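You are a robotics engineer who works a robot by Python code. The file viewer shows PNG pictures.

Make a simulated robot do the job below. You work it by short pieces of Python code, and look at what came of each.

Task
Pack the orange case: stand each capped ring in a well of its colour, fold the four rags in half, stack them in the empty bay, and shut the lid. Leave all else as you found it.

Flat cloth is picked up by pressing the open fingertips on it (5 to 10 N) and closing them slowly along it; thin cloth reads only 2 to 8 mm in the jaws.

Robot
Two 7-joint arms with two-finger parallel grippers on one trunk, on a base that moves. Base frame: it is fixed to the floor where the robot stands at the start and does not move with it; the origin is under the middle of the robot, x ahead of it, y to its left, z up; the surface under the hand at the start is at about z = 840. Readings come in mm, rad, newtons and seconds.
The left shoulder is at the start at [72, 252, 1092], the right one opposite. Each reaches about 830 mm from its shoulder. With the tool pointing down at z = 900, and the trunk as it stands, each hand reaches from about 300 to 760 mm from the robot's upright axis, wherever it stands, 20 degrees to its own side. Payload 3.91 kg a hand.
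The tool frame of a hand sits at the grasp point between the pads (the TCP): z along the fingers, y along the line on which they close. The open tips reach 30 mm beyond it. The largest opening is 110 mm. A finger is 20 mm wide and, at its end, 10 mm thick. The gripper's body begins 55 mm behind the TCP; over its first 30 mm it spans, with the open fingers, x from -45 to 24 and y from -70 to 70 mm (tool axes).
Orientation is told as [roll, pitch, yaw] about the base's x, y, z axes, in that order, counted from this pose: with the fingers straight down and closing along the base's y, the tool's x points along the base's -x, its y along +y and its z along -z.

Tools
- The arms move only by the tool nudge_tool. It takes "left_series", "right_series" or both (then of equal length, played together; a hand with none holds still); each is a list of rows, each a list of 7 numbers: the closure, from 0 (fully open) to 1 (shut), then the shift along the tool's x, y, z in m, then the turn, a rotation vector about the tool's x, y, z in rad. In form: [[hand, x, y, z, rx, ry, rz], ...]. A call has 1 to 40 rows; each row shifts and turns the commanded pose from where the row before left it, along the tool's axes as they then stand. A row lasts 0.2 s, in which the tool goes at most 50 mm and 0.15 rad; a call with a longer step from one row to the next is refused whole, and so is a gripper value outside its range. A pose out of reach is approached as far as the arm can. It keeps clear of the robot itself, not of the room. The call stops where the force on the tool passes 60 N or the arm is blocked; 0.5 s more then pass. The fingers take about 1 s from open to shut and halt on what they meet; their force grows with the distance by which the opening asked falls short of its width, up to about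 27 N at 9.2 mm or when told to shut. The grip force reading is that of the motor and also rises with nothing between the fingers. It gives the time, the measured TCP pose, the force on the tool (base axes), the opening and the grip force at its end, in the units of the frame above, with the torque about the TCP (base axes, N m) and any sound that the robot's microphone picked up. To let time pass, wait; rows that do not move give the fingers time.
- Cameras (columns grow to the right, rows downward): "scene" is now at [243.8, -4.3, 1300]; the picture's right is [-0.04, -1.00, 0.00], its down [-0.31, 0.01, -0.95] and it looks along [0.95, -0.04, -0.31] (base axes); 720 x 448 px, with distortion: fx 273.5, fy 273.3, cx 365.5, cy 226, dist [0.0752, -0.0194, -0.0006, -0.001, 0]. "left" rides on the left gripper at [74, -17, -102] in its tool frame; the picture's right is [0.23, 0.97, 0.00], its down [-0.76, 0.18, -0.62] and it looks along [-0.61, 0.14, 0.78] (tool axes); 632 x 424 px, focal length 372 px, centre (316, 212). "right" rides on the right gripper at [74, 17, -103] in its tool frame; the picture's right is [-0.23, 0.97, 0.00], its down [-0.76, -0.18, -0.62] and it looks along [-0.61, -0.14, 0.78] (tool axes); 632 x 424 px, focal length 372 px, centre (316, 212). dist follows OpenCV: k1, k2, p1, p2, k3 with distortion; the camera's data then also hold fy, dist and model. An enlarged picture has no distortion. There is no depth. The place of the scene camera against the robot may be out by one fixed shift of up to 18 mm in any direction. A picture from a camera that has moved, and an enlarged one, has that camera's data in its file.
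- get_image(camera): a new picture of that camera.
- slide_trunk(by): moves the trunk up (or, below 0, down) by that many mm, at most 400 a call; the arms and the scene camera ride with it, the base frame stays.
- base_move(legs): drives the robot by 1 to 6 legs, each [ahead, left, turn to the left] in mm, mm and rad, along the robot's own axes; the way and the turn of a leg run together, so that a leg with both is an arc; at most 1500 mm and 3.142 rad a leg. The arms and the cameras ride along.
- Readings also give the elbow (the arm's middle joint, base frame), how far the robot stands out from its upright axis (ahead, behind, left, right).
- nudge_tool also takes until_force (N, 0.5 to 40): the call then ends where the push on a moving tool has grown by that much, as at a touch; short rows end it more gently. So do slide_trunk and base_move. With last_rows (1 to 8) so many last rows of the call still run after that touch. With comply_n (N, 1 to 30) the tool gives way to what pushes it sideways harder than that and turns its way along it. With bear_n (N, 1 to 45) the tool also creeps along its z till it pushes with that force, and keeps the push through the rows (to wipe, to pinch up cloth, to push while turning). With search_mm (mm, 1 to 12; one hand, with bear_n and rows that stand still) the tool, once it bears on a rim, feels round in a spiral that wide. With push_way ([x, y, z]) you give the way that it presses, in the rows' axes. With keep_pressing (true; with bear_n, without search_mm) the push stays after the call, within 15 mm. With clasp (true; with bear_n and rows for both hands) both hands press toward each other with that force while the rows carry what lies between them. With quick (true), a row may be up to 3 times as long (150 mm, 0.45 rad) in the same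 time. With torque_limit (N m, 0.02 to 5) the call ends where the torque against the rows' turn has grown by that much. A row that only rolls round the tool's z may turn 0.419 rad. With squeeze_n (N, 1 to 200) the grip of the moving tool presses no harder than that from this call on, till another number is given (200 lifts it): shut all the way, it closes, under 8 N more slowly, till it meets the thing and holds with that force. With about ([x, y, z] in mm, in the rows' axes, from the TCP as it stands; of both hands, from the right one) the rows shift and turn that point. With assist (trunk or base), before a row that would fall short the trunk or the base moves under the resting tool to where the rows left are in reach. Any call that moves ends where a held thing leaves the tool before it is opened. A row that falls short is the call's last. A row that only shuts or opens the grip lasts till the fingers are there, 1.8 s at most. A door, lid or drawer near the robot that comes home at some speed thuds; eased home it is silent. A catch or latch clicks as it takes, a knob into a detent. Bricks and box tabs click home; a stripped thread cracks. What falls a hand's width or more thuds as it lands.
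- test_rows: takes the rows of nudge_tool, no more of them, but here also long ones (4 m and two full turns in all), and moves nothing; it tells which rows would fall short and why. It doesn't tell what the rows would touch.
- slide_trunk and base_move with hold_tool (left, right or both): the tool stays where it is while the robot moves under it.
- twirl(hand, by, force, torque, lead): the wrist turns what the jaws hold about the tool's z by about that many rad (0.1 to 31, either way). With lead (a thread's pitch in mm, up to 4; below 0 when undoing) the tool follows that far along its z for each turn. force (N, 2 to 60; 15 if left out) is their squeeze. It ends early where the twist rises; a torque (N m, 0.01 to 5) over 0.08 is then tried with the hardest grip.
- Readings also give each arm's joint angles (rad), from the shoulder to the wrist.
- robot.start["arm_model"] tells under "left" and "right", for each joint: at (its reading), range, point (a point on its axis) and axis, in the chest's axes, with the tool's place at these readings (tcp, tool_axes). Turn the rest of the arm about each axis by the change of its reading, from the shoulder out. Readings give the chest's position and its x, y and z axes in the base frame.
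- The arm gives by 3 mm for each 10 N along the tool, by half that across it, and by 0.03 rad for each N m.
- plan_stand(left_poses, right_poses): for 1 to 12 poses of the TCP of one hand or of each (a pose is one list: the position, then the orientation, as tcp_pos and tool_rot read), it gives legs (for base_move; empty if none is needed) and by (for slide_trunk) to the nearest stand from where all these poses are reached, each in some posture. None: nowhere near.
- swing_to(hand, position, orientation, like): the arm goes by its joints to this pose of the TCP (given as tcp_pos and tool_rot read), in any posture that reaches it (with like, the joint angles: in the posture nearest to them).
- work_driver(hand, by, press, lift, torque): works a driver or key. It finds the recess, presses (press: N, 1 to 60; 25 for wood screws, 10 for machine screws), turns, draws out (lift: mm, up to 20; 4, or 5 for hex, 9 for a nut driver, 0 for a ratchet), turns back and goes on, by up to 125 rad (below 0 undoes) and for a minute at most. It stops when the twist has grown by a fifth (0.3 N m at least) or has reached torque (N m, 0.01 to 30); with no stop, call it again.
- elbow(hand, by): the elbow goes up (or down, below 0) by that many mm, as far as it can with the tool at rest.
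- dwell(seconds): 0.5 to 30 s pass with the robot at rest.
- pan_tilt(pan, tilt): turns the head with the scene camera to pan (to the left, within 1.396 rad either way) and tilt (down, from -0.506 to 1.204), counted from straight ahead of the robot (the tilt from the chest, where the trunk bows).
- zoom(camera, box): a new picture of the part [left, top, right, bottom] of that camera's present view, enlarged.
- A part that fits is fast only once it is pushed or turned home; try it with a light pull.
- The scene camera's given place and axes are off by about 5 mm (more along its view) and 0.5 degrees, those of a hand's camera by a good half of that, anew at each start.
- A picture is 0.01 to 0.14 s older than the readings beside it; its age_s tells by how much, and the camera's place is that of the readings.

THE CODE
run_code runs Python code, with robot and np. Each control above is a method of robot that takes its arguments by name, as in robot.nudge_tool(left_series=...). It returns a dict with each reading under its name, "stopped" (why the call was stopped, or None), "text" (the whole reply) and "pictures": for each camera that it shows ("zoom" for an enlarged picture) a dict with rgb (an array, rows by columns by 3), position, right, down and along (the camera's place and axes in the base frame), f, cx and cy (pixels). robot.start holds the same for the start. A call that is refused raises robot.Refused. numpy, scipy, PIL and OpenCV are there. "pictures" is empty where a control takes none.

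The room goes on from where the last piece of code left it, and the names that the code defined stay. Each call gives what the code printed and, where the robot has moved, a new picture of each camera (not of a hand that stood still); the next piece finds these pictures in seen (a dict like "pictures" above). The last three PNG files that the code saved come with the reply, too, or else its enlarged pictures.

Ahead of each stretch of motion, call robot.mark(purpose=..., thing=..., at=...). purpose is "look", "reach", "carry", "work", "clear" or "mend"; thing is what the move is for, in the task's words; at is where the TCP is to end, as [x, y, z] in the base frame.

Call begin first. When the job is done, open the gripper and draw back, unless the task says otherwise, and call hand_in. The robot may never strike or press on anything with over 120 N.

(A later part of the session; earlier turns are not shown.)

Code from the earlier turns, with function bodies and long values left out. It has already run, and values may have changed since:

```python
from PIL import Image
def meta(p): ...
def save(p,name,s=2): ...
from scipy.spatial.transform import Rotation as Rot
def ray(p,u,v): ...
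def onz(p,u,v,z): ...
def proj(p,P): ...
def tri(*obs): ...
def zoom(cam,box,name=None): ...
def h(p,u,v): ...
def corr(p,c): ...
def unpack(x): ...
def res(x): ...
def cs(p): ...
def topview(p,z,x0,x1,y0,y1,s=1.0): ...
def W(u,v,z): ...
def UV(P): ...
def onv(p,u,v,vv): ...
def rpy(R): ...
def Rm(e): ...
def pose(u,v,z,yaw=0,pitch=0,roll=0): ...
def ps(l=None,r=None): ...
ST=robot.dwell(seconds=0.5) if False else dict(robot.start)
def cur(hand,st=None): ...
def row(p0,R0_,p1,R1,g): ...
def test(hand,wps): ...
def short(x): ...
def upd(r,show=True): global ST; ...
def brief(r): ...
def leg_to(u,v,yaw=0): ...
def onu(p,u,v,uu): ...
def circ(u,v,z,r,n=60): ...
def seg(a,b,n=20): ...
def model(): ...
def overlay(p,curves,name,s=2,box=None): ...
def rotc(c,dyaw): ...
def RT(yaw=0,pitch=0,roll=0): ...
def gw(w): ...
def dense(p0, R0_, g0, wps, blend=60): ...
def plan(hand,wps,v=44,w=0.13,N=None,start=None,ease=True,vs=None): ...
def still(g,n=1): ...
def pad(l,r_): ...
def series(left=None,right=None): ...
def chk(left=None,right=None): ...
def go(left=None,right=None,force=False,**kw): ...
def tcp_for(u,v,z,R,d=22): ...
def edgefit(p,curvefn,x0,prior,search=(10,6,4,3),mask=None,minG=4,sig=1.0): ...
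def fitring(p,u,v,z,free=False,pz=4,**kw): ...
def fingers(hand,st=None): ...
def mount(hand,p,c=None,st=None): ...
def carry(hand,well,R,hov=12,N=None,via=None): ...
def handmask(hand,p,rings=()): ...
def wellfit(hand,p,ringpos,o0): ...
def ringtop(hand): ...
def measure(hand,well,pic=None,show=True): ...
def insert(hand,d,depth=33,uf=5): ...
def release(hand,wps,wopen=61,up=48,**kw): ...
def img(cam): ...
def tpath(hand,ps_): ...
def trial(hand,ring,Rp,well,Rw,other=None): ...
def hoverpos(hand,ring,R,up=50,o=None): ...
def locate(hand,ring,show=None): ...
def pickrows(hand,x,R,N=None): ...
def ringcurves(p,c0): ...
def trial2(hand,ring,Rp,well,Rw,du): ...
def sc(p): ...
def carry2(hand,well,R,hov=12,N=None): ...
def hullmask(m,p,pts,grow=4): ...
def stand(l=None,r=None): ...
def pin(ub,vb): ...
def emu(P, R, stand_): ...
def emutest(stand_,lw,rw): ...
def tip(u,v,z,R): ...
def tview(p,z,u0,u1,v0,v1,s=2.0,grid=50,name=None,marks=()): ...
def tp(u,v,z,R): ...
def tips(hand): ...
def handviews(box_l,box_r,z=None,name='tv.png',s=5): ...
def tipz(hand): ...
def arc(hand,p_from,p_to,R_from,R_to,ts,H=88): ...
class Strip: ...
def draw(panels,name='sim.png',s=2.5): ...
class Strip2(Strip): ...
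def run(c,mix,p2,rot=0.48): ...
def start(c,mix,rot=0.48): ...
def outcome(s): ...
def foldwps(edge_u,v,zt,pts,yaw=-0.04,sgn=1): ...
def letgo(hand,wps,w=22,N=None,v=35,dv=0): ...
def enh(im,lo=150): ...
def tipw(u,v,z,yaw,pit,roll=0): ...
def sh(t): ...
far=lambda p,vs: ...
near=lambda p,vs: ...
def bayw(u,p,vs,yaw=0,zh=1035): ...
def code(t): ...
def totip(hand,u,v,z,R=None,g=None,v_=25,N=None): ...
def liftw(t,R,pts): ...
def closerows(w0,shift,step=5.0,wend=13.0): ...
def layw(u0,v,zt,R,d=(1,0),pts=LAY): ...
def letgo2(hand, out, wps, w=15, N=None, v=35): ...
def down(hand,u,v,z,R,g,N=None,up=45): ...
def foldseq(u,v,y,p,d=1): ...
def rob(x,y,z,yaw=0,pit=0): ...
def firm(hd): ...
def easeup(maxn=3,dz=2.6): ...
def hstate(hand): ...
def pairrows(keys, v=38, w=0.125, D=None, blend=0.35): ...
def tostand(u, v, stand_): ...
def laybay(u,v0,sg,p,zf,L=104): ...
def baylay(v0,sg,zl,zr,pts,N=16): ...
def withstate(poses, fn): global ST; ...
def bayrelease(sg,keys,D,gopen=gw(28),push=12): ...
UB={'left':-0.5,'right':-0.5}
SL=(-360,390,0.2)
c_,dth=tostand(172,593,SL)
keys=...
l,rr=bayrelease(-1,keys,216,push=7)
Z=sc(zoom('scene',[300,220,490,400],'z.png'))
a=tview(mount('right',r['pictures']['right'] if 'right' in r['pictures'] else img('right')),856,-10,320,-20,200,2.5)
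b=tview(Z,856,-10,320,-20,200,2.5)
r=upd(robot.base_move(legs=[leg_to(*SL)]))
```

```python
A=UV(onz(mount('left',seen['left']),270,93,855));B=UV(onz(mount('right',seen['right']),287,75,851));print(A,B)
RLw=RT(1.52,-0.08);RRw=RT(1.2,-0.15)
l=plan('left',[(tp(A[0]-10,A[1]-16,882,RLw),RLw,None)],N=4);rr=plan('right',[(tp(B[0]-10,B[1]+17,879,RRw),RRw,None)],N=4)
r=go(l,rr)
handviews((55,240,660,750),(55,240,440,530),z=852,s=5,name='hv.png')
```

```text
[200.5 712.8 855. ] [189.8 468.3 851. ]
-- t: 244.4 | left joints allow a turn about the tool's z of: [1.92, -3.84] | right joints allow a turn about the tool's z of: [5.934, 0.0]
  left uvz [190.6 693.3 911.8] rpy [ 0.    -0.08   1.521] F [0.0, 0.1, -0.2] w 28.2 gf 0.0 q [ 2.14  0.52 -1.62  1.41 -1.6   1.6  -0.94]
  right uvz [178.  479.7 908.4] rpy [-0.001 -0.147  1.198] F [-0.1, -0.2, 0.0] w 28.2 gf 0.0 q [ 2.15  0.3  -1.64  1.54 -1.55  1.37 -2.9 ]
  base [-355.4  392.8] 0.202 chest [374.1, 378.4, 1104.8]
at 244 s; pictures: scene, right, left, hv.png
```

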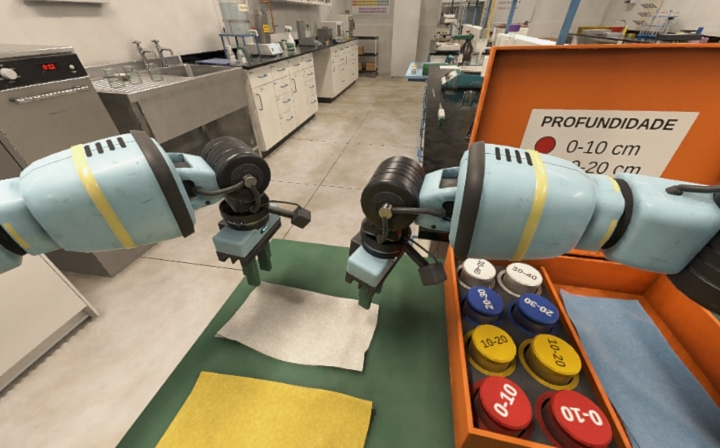

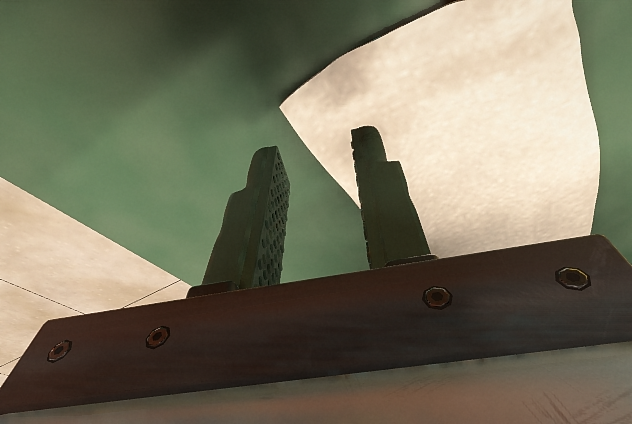

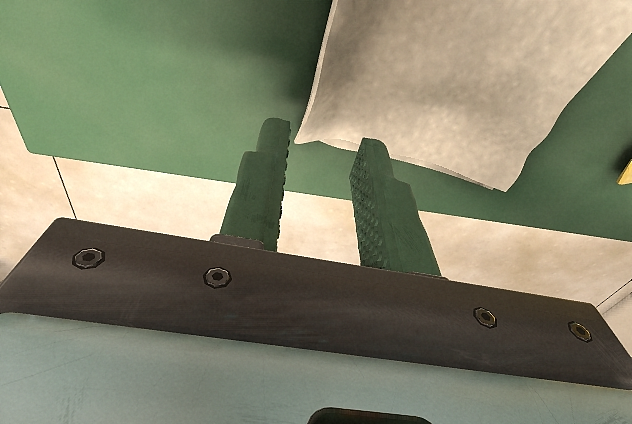

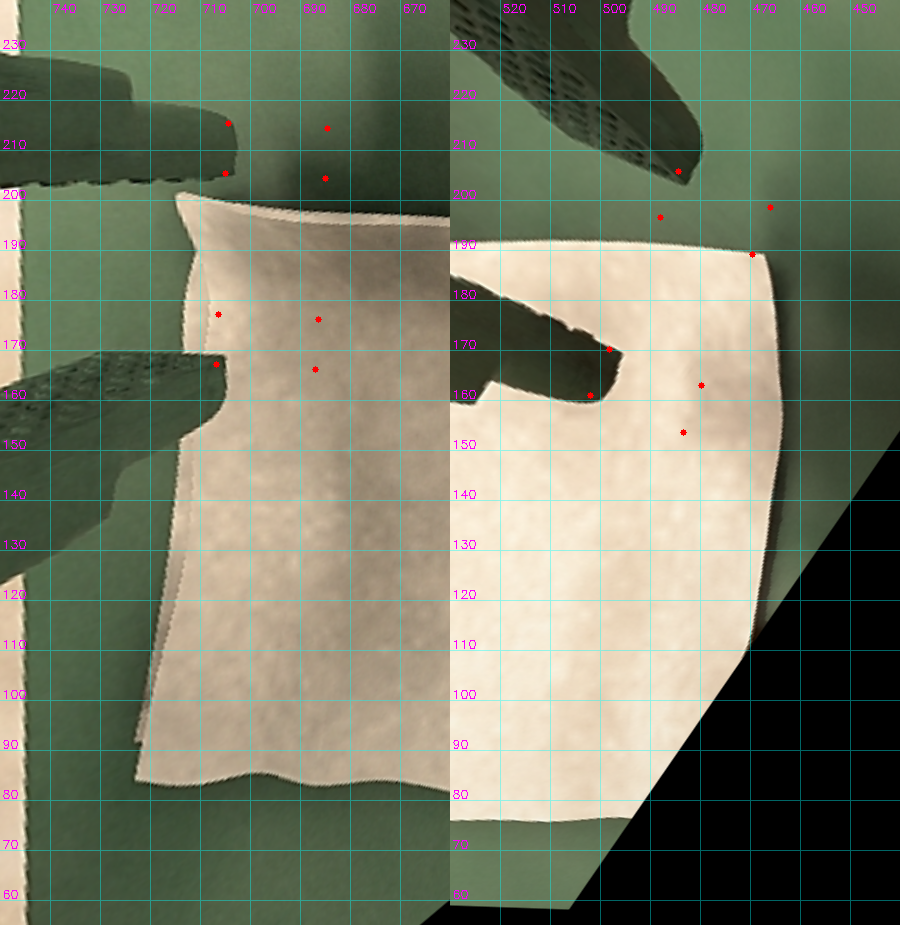

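```python
RRw=RT(1.24,-0.15)
l=plan('left',[(tp(190,696,866,RLw),RLw,None,5),(tp(190,696,855,RLw),RLw,None)],v=15,N=3);rr=plan('right',[(tp(183,484,863,RRw),RRw,None,5),(tp(183,484,852,RRw),RRw,None)],v=15,N=3)
r=go(l,rr)
g=gw(28)
r=go(still(g,4)+closerows(28,12),still(g,4)+closerows(28,12),bear_n=4)
print(tipz('left'),tipz('right'))
ok=easeup(dz=2.6);print(ok)
```

```text
-- t: 245.8 | left joints allow a turn about the tool's z of: [1.92, -3.84] | right joints allow a turn about the tool's z of: [5.934, 0.0]
  left uvz [190.1 693.9 885.2] rpy [-0.002 -0.08   1.521] F [-0.1, 0.1, 0.0] w 28.2 gf 0.0 q [ 2.09  0.53 -1.63  1.41 -1.63  1.56 -0.93]
  right uvz [181.5 479.9 882. ] rpy [ 0.002 -0.15   1.24 ] F [-0.1, -0.1, 0.4] w 28.2 gf 0.1 q [ 2.11  0.3  -1.66  1.52 -1.58  1.34 -2.96]
  base [-355.4  392.8] 0.202 chest [374.3, 378.5, 1104.7]
-- t: 248.3 | left_mean force: [1.84, -1.77, 3.97] | right_mean force: [1.95, -1.1, 4.13] | left joints allow a turn about the tool's z of: [2.094, -3.84] | right joints allow a turn about the tool's z of: [5.934, 0.0]
  left uvz [179.  694.2 878. ] rpy [-0.002 -0.077  1.512] F [2.1, -1.4, 4.0] w 2.8 gf 27.1 q [ 2.08  0.56 -1.63  1.47 -1.64  1.55 -0.92]
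  right uvz [171.2 485.7 874.5] rpy [-0.002 -0.155  1.24 ] F [1.5, -1.1, 2.9] w 2.8 gf 27.5 q [ 2.1   0.29 -1.67  1.55 -1.6   1.32 -2.92]
  base [-355.4  392.8] 0.202 chest [374.2, 378.2, 1104.7]
[179.2 696.5 848.1] [172.8 490.1 844.9]
True
at 248 s; pictures: scene, right, left
```

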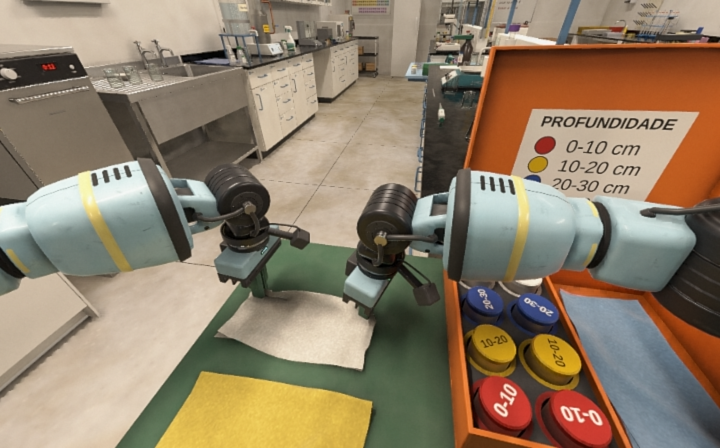

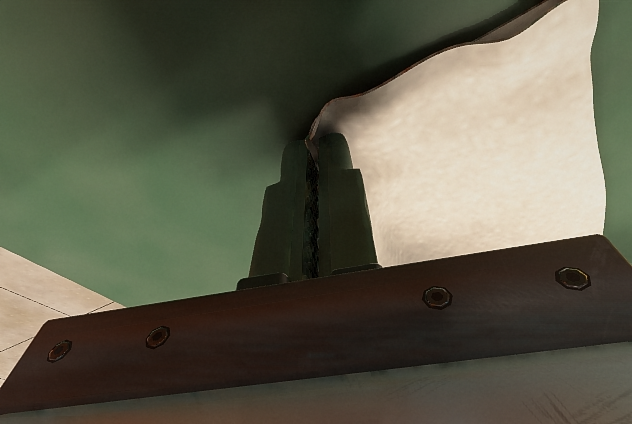

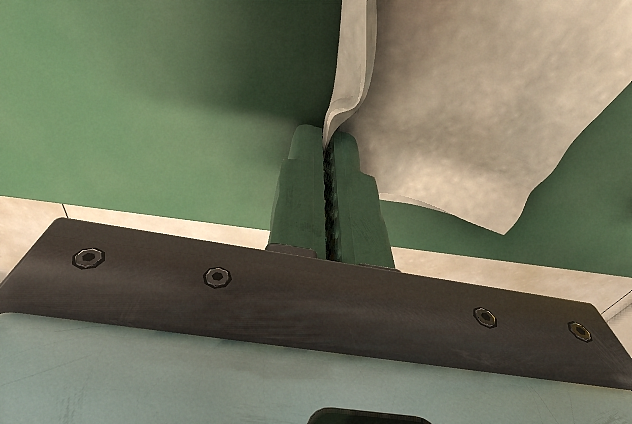

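```python
SBL=(-380,132,-0.115)
c_,dth=tostand(133,36,SBL);print(c_,dth)
keys=[(160,593,900,-np.pi/2-0.04,(1.5,1.24),(-0.08,-0.15)),(140,570,975,-np.pi/2-0.25,(1.3,1.1),(-0.12,-0.15)),(c_[0],c_[1]+40,1035,-np.pi+0.45-dth,(0.45-dth,0.38-dth),(-0.25,-0.15)),(c_[0],c_[1],1042,-np.pi-dth,(-dth,-dth-0.05),(-0.3,-0.15))]
l,rr=pairrows(keys,D=208.5,v=32,w=0.11);print(len(l),chk(l,rr))
robot.mark(purpose="carry",thing="folded white rag onto the stack in the bay",at=list(W(260,134,895)))
r=go(l,rr)
assert firm('left') and firm('right')
print(tipz('left'),tipz('right'))
```

```text
[161.9 461.8] -0.31749114726564764
16 every row is in reach
-- t: 252.6 | left joints allow a turn about the tool's z of: [0.873, -5.061] | right joints allow a turn about the tool's z of: [4.712, -1.396]
  left uvz [ 252.8  492.8 1069.1] rpy [ 0.003 -0.304  0.322] F [-1.4, 0.1, -0.1] w 2.8 gf 26.4 q [ 2.37  0.   -1.51  1.04 -1.65  1.65 -1.99]
  right uvz [  58.8  428.1 1069. ] rpy [-0.002 -0.147  0.27 ] F [1.5, -0.3, 0.3] w 2.8 gf 27.4 q [ 2.53  0.39 -1.53  1.95 -1.26  1.6  -1.65]
  base [-355.4  392.8] 0.202 chest [374.3, 378.5, 1104.6]
[ 261.3  495.7 1040.5] [  63.   429.2 1039.3]
at 253 s; pictures: scene, right, left
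```

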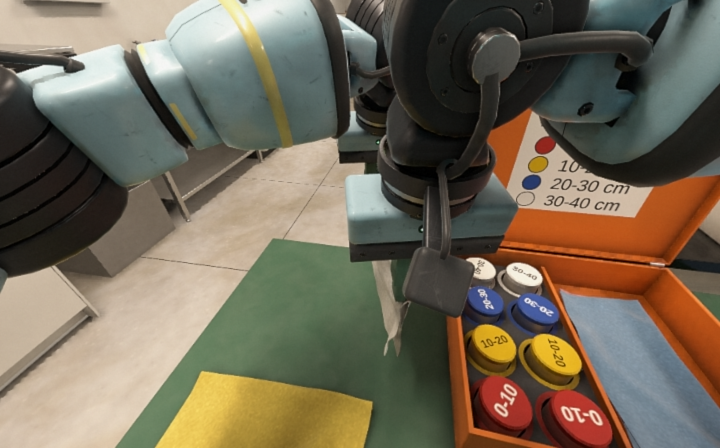

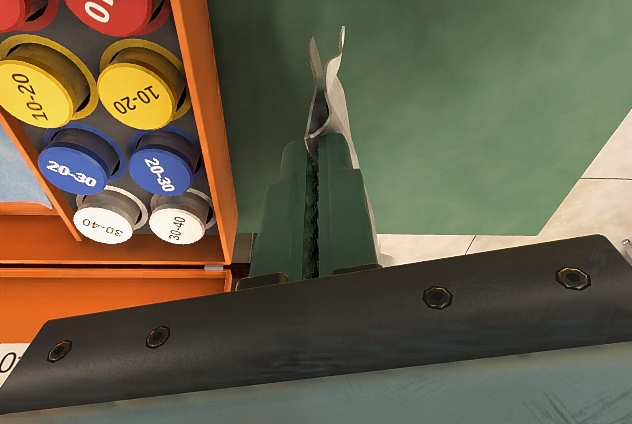

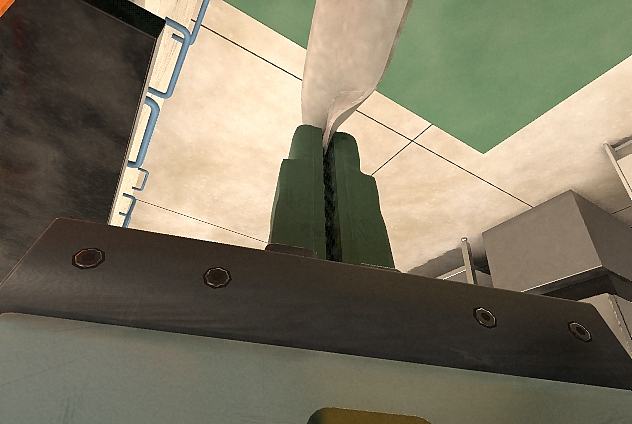

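```python
X,e=tri((sc(seen['scene']),398,357),(mount('right',seen['right']),343,26));print(UV(X),e)
def lidroom(hand,L):
    x,y,a=ST['robot x, y, heading'];P0,R=cur(hand);pts=np.array([P0+R@[px,py,pz] for px in(-45,24) for py in(-70,70) for pz in(-55,-115)]+[P0+R@[-10,0,30],P0+R@[-60,0,-190]]);best=1e9
    for t in np.linspace(0,1,21):
        w=L[2]*t;d=np.array([[np.sin(w),-(1-np.cos(w))],[1-np.cos(w),np.sin(w)]])/L[2]@L[:2];Ra=Rot.from_euler('z',a).as_matrix();Rw=Rot.from_euler('z',w).as_matrix()
        Q=(pts-[x,y,0])@Rw.T+[x,y,0]+Ra@np.r_[d,0]
        for q in Q:
            u,v,z=UV(q)
            if -20<v<370: best=min(best,315+0.07*(z-915)-u)
    return best
L=leg_to(*SBL);room=lidroom('left',L);print(room)
assert X[2]>920 and room>18
r=upd(robot.base_move(legs=[L]))
print(tipz('left'),tipz('right'))
```

```text
[ 27.5 435.7 986.4] [6.0, 6.0]
27.086000000000013
-- t: 256.0
  left uvz [ 230.5   42.4 1069.2] rpy [ 0.002 -0.304  0.01 ] F [-1.5, 1.0, -0.2] w 2.8 gf 26.9 q [ 2.37  0.   -1.51  1.04 -1.65  1.65 -1.99]
  right uvz [  25.9   40.5 1069.2] rpy [-0.002 -0.147 -0.043] F [1.5, -0.5, 0.4] w 2.8 gf 26.7 q [ 2.53  0.4  -1.53  1.95 -1.26  1.6  -1.65]
  base [-379.4  130.9] -0.112 chest [271.9, 122.2, 1104.6]
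[ 239.5   42.6 1040.6] [  30.3   40.2 1039.5]
at 256 s; pictures: scene, right, left
```

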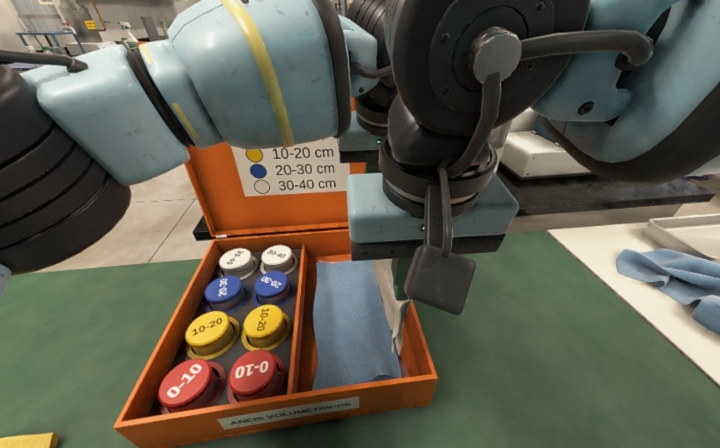

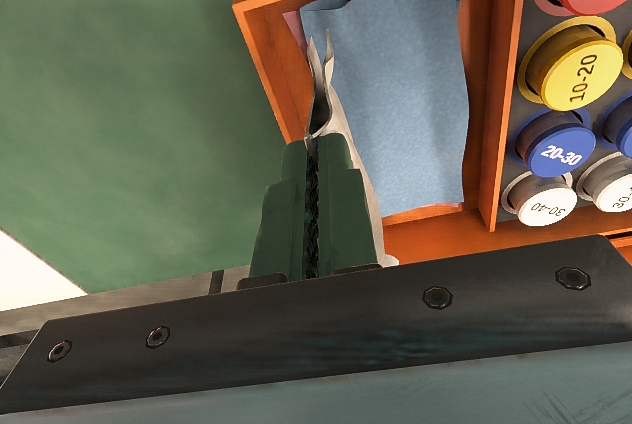

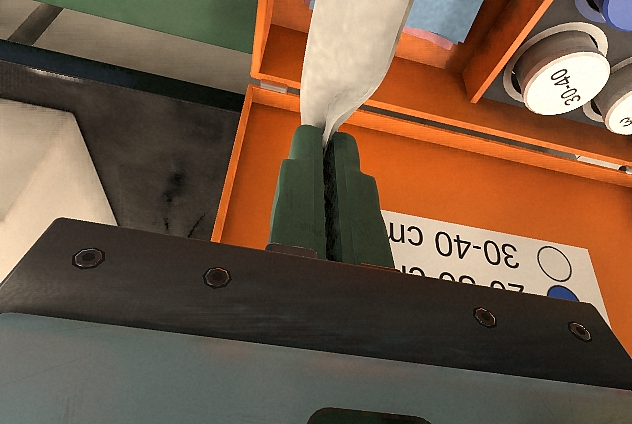

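```python
import inspect
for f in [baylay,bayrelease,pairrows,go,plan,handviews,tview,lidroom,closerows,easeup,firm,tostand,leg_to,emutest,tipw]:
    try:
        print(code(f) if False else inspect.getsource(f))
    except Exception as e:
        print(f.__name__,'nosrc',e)
print(UB)
print(hstate('left') if True else '', hstate('right'))
```

```text
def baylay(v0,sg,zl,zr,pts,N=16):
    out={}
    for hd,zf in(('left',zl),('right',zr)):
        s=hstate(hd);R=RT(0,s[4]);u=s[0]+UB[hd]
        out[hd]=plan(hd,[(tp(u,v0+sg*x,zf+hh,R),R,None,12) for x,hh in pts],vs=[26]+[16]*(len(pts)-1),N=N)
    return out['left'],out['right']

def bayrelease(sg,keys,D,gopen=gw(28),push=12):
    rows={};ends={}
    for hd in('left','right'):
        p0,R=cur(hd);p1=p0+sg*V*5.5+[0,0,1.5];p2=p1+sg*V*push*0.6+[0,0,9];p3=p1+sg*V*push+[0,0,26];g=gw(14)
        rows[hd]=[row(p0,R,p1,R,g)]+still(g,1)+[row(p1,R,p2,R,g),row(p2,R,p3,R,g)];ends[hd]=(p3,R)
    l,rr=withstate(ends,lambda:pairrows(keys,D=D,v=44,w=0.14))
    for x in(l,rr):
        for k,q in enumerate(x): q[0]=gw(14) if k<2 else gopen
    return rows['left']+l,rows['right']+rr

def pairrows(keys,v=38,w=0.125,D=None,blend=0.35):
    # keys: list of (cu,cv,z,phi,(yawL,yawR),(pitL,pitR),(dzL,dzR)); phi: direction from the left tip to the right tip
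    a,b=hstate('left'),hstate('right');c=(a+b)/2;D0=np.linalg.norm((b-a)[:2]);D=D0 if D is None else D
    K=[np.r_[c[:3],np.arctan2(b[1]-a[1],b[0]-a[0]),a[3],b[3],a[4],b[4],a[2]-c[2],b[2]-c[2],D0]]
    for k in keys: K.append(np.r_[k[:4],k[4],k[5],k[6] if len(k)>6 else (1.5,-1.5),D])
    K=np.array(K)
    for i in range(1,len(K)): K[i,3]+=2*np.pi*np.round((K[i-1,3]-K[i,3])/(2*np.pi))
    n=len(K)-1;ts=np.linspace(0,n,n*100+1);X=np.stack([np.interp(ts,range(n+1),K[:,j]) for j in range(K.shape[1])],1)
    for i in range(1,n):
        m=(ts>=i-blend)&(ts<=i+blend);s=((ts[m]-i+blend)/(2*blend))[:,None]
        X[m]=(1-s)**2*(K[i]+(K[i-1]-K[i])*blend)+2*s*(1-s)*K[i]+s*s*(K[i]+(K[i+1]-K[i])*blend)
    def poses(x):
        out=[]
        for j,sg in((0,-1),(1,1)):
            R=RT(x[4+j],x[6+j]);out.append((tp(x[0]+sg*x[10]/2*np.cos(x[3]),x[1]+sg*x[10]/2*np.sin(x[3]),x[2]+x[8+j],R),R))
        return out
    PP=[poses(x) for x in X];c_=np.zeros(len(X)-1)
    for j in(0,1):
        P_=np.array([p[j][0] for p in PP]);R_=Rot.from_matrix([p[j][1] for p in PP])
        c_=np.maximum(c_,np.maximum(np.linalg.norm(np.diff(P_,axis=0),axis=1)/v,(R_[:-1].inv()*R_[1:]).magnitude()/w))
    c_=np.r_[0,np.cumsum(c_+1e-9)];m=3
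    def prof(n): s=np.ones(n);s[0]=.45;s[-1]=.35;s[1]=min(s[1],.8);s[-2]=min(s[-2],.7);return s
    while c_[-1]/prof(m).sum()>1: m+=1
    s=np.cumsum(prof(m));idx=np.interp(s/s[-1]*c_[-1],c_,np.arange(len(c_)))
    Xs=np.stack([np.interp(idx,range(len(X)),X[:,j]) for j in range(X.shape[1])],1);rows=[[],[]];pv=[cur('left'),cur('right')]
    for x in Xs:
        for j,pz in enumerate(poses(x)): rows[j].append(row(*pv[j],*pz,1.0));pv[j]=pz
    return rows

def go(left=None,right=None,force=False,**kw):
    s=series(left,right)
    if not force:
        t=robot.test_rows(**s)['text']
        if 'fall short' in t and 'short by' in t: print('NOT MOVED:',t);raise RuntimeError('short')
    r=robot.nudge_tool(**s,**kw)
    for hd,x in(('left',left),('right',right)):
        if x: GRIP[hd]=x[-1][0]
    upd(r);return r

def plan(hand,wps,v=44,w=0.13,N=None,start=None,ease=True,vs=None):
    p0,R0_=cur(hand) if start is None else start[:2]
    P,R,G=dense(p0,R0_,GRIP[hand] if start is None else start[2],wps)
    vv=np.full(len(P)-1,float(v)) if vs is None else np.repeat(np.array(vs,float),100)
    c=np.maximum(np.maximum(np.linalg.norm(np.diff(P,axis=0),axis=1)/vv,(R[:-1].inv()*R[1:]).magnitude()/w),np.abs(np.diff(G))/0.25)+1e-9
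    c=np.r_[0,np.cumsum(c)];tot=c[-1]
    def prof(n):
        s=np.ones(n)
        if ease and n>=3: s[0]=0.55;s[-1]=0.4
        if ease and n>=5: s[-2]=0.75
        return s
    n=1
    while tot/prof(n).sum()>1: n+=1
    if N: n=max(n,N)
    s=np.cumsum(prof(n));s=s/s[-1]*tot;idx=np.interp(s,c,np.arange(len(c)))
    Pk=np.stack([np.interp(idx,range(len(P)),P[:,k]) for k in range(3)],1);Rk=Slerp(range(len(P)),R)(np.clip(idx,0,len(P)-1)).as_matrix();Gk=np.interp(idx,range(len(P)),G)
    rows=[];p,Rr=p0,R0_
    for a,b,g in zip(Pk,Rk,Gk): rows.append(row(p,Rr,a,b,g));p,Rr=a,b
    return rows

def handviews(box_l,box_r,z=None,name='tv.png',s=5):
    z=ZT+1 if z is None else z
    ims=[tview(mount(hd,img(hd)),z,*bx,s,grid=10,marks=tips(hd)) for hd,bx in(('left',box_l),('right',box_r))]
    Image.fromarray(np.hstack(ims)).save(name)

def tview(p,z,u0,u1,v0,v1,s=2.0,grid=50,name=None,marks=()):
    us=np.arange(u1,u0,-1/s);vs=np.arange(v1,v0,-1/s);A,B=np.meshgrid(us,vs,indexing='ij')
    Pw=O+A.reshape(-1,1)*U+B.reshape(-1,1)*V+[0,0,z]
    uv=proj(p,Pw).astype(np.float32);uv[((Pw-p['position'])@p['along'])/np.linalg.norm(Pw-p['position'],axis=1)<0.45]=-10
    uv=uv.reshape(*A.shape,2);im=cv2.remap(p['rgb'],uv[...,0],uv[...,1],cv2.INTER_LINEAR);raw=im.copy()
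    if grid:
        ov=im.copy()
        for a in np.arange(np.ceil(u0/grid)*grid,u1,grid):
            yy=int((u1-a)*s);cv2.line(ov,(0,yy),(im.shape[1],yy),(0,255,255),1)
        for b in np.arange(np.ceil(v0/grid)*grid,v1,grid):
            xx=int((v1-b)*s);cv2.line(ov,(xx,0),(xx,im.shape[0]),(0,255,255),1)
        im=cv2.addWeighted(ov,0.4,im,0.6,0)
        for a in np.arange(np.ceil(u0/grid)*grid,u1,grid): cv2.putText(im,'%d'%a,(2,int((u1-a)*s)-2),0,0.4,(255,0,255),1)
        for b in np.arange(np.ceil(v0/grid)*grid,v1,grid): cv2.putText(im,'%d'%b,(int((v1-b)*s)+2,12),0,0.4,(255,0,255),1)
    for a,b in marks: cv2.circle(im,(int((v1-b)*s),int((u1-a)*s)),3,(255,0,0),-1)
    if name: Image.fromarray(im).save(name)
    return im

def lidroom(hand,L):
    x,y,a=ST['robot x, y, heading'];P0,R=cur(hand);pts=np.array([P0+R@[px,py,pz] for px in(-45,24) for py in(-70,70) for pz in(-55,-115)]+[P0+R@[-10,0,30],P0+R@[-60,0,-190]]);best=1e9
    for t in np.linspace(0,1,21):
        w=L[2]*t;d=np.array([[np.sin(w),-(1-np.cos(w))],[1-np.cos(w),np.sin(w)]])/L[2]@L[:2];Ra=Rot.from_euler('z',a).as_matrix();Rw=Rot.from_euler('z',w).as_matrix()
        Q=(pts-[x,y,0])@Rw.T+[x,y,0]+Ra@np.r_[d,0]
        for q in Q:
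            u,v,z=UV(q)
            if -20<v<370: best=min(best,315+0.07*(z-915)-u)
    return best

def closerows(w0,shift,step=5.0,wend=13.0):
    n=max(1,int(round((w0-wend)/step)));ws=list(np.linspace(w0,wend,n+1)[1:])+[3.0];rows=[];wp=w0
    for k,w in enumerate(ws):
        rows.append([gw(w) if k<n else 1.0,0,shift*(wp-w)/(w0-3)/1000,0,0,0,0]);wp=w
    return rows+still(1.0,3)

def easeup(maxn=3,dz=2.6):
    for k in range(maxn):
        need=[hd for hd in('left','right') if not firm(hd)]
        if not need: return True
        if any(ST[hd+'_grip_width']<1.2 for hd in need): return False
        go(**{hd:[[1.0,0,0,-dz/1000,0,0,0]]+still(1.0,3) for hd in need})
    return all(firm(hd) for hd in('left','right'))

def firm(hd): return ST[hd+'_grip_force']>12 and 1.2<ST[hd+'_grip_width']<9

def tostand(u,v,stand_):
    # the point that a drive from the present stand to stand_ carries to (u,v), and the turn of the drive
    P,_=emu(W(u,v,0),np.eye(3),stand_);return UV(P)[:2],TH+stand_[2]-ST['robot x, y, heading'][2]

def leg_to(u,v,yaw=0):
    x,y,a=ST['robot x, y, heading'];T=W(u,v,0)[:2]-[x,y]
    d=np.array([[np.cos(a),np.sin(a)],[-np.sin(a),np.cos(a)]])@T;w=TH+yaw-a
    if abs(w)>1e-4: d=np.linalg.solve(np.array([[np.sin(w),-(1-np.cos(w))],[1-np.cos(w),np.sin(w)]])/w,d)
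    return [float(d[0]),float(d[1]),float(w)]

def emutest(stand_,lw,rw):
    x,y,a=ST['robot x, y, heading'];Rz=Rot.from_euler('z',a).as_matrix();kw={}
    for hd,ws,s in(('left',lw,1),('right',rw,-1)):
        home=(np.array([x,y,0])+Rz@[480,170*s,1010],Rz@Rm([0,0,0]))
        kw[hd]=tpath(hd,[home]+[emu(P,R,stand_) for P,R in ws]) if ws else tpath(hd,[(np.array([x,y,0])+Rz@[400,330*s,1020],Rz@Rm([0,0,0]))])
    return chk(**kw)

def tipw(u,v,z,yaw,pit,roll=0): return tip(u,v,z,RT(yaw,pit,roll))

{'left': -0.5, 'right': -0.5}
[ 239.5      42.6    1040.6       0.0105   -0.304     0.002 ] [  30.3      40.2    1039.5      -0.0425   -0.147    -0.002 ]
at 256 s; pictures: none, as the robot has not moved
```

```python
ims=[img(c)['rgb'] for c in('scene','left','right')]
Image.fromarray(ims[0]).resize((1440,896),Image.LANCZOS).save('a.png')
Image.fromarray(np.hstack(ims[1:])).save('b.png')
print(ST['text'] if 'text' in ST else ST)
```

```text
t: 256.0
left_tcp_pos: [781.6, -119.3, 1069.2]
left_tool_rot: [0.002, -0.304, -0.284]
left_wrist_force: [-1.5, 1.0, -0.2]
left_torque: [-0.03, 0.06, 0.02]
left_grip_width: 2.8
left_grip_force: 26.9
left_joint angles: [2.37, 0.0, -1.506, 1.04, -1.648, 1.646, -1.986]
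left_elbow: [669.0, 192.1, 1185.9]
right_tcp_pos: [585.2, -61.8, 1069.2]
right_tool_rot: [-0.002, -0.147, -0.337]
right_wrist_force: [1.5, -0.5, 0.4]
right_torque: [0.0, -0.04, 0.03]
right_grip_width: 2.8
right_grip_force: 26.7
right_joint angles: [2.534, 0.396, -1.531, 1.946, -1.264, 1.604, -1.648]
right_elbow: [411.9, -322.9, 1230.9]
trunk travel left (down, up): [-359.0, 155.0]
robot x, y, heading: [223.6, 142.4, -0.406]
stands out: [650.0, 300.0, 310.0, 410.0]
chest position: [271.9, 122.2, 1104.6]
chest axes: [[0.7937, -0.3433, -0.5021], [0.3967, 0.918, -0.0005], [0.4611, -0.1988, 0.8648]]
head pan, tilt: [-0.012, 0.639]
at 257 s; pictures: a.png, b.png
```

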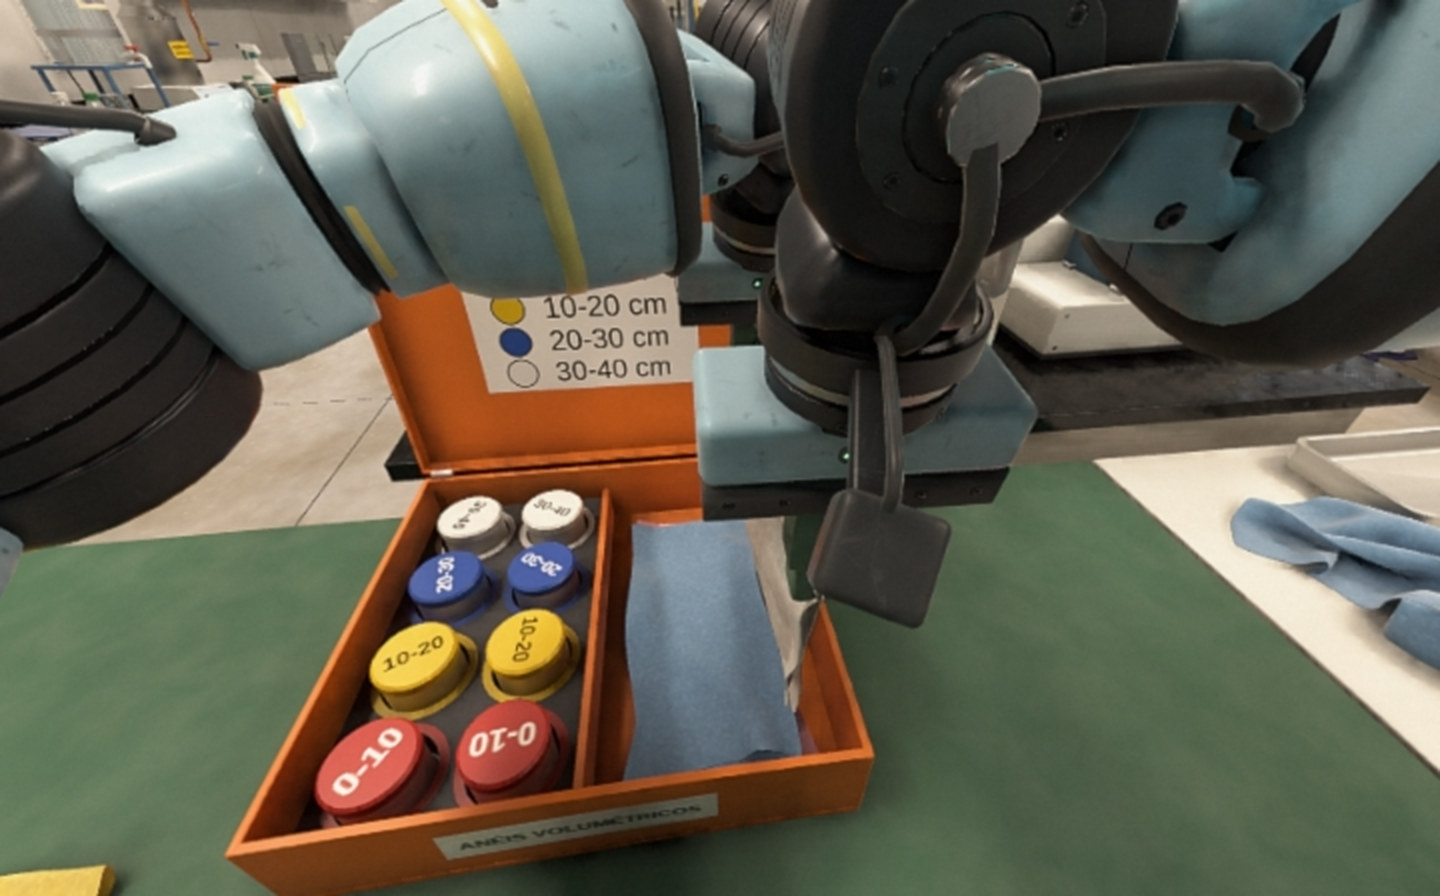

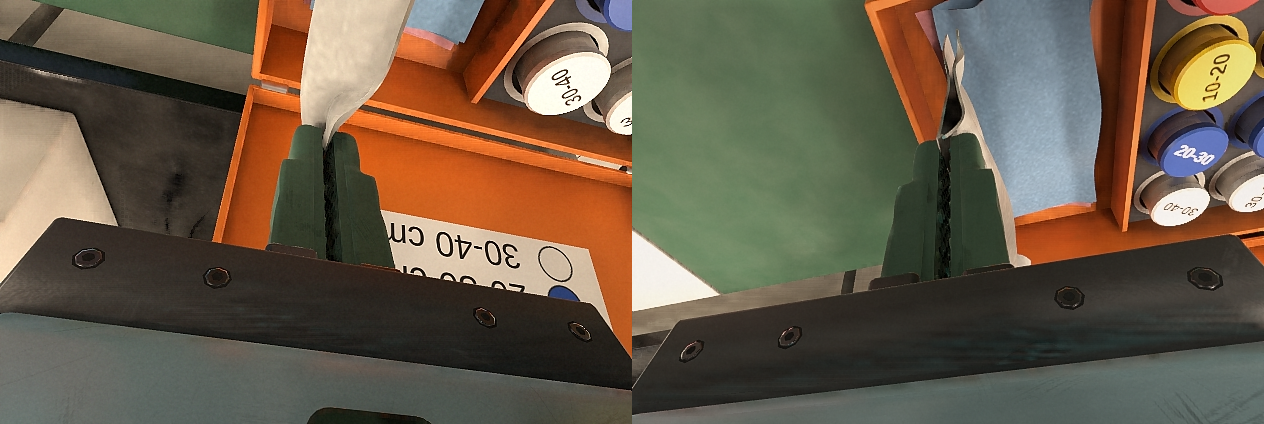

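```python
UB={'left':20.5,'right':21.5}
l,r=baylay(29,1,860,857.5,[(2,172),(0,124),(14,107),(48,74),(82,43),(100,22),(106,12)],N=18)
print(len(l),len(r))
robot.mark(purpose='carry',thing='white rag',at=[float(x) for x in W(260,135,902)])
res=go(l,r)
print(res['stopped'],hstate('left'),hstate('right'))
for k in('left_wrist_force','right_wrist_force','left_grip_width','right_grip_width'): print(k,ST[k])
ims=[img(c)['rgb'] for c in('scene','left','right')]
Image.fromarray(ims[0]).resize((1440,896),Image.LANCZOS).save('a.png')
```

```text
18 18
-- t: 261.1 | left joints allow a turn about the tool's z of: [1.047, -5.411] | right joints allow a turn about the tool's z of: [4.538, -1.396]
  left uvz [250.2 134.1 900.7] rpy [ 0.    -0.309 -0.001] F [-0.4, 0.3, 0.8] w 2.8 gf 26.7 q [ 2.12  0.3  -1.65  1.38 -1.82  1.4  -1.92]
  right uvz [ 47.3 134.3 898.8] rpy [-0.006 -0.148  0.   ] F [0.7, -0.3, 0.5] w 2.8 gf 27.4 q [ 2.25  0.1  -1.74  1.8  -1.61  1.4  -1.54]
  base [-379.5  130.6] -0.112 chest [271.4, 121.6, 1105.0]
None [259.3    134.1    872.1     -0.0005  -0.309    0.    ] [ 51.8    134.1    869.1      0.0005  -0.148   -0.006 ]
left_wrist_force [-0.4, 0.3, 0.8]
right_wrist_force [0.7, -0.3, 0.5]
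left_grip_width 2.8
right_grip_width 2.8
at 261 s; pictures: scene, right, left, a.png
```

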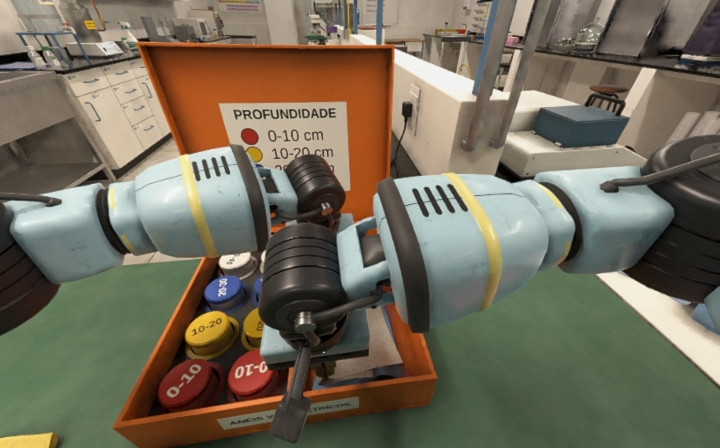

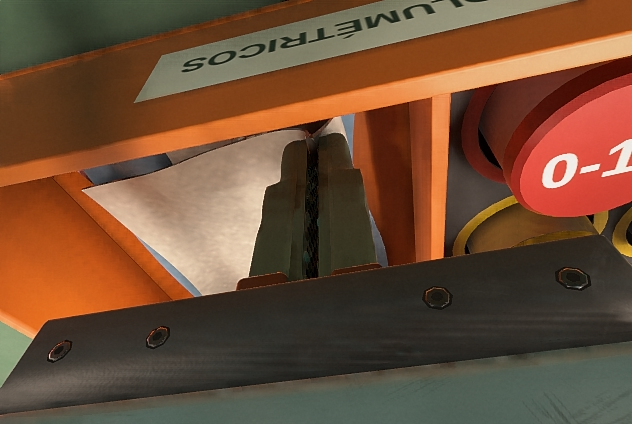

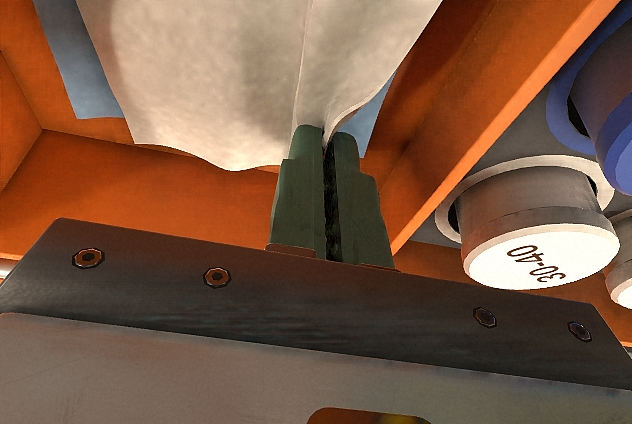

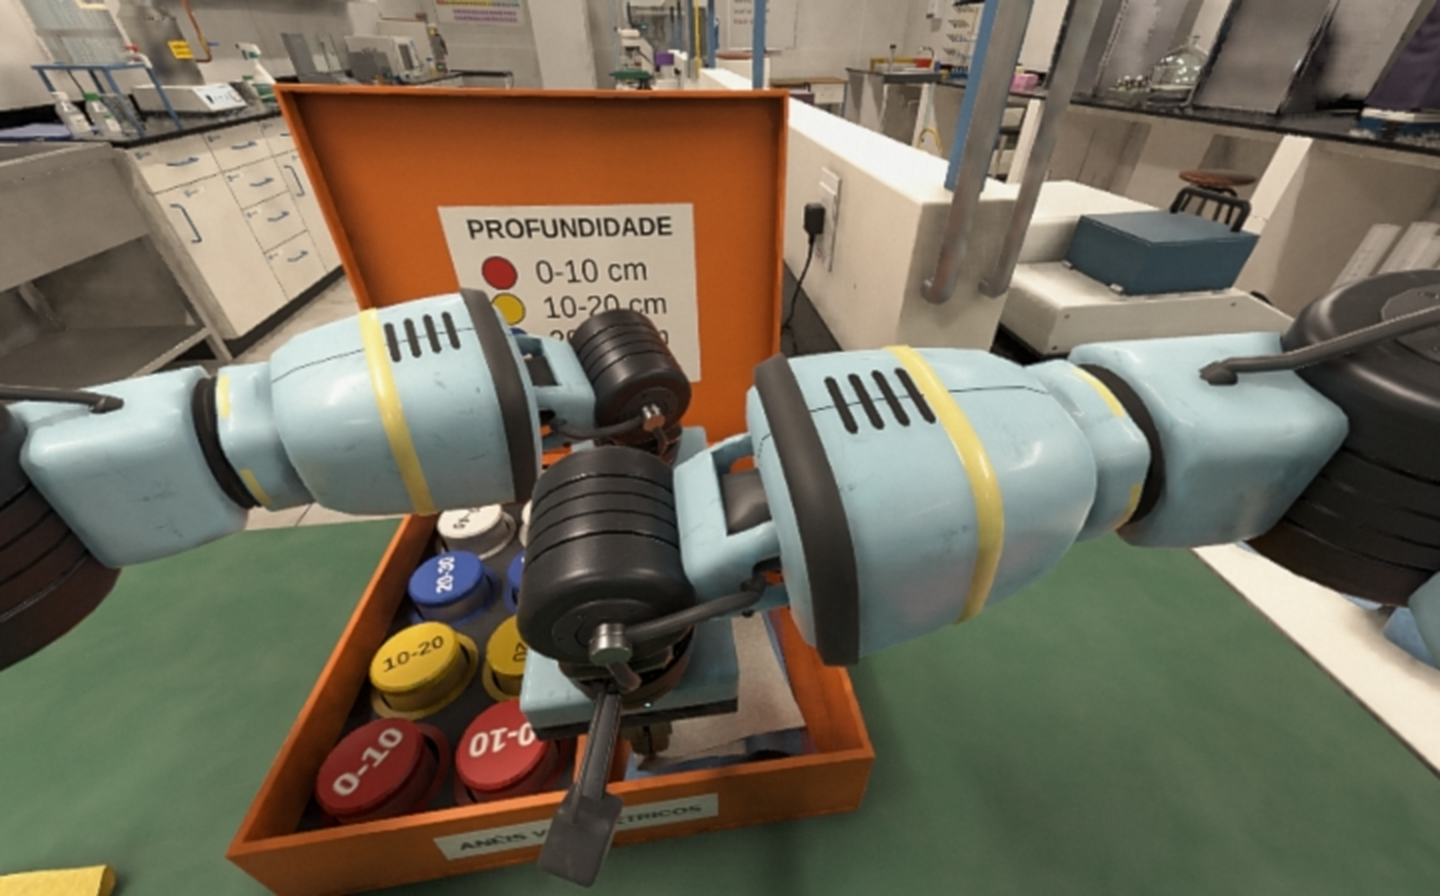

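```python
zoom('scene',[290,290,450,400],'z1.png')
zoom('right',[40,80,400,320],'z2.png')
```

```text
at 261 s; pictures: z1.png, z2.png
```

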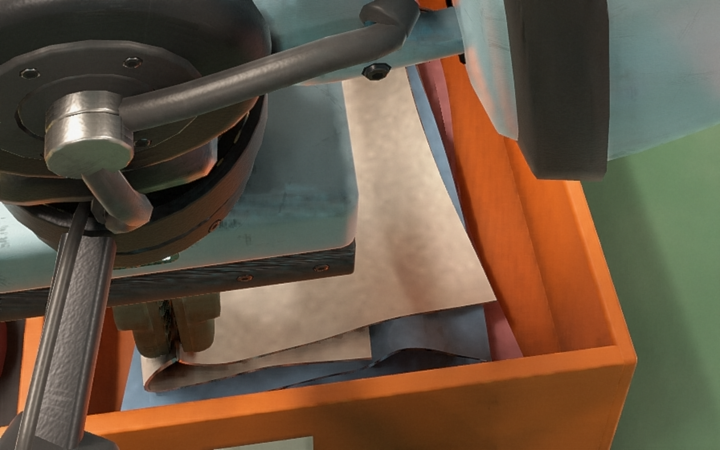

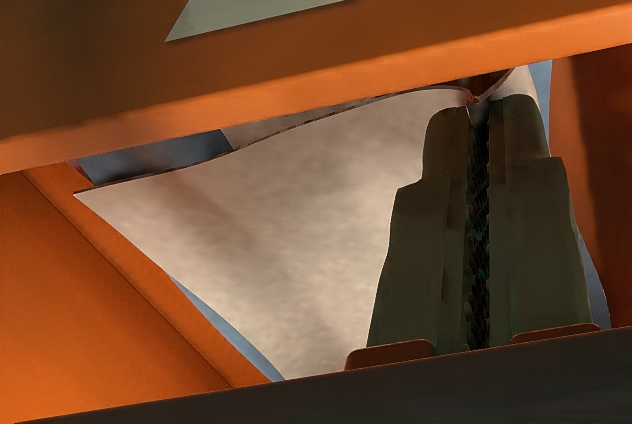

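```python
zoom('scene',[305,350,415,400],'z1.png')
zoom('right',[120,110,330,210],'z2.png')
zoom('left',[60,40,400,200],'z3.png')
```

```text
at 261 s; pictures: z1.png, z2.png, z3.png
```

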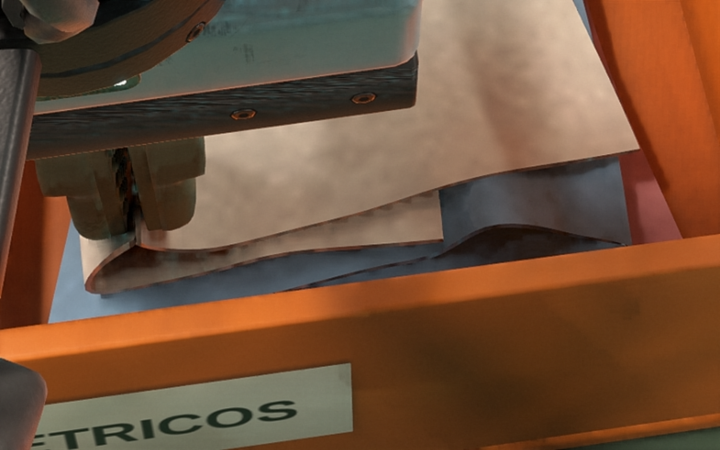

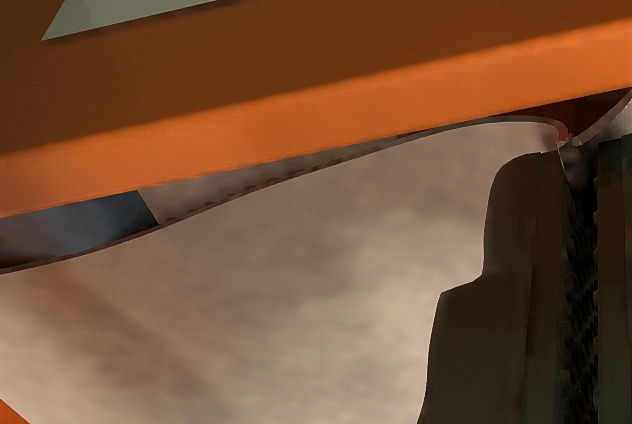

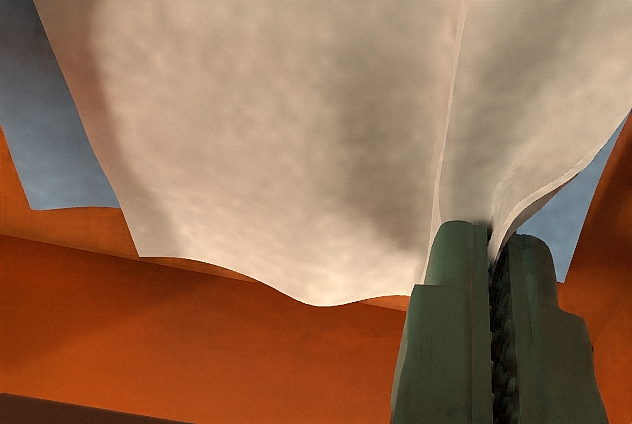

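```python
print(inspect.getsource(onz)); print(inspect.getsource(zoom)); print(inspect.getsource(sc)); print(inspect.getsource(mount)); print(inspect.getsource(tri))
z1=zoom('scene',[305,350,415,400],'z1.png')
z2=zoom('right',[40,80,400,320],'z2.png')
z3=zoom('left',[60,40,400,200],'z3.png')
print(type(z1), z1.keys() if hasattr(z1,'keys') else None)
```

```text
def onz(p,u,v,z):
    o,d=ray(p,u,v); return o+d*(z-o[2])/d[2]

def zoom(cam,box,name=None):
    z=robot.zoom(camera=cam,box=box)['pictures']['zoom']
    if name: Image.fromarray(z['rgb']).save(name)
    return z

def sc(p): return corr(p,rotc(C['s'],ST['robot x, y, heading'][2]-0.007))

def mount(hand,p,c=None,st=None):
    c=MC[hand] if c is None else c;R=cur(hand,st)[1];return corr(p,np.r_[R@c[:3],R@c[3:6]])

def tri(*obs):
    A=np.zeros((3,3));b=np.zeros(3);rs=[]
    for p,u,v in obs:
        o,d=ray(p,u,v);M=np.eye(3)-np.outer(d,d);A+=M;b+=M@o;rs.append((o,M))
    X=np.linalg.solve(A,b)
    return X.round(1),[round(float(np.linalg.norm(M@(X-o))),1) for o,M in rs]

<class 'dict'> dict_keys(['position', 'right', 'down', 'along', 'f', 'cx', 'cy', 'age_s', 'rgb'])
at 261 s; pictures: z1.png, z2.png, z3.png
```

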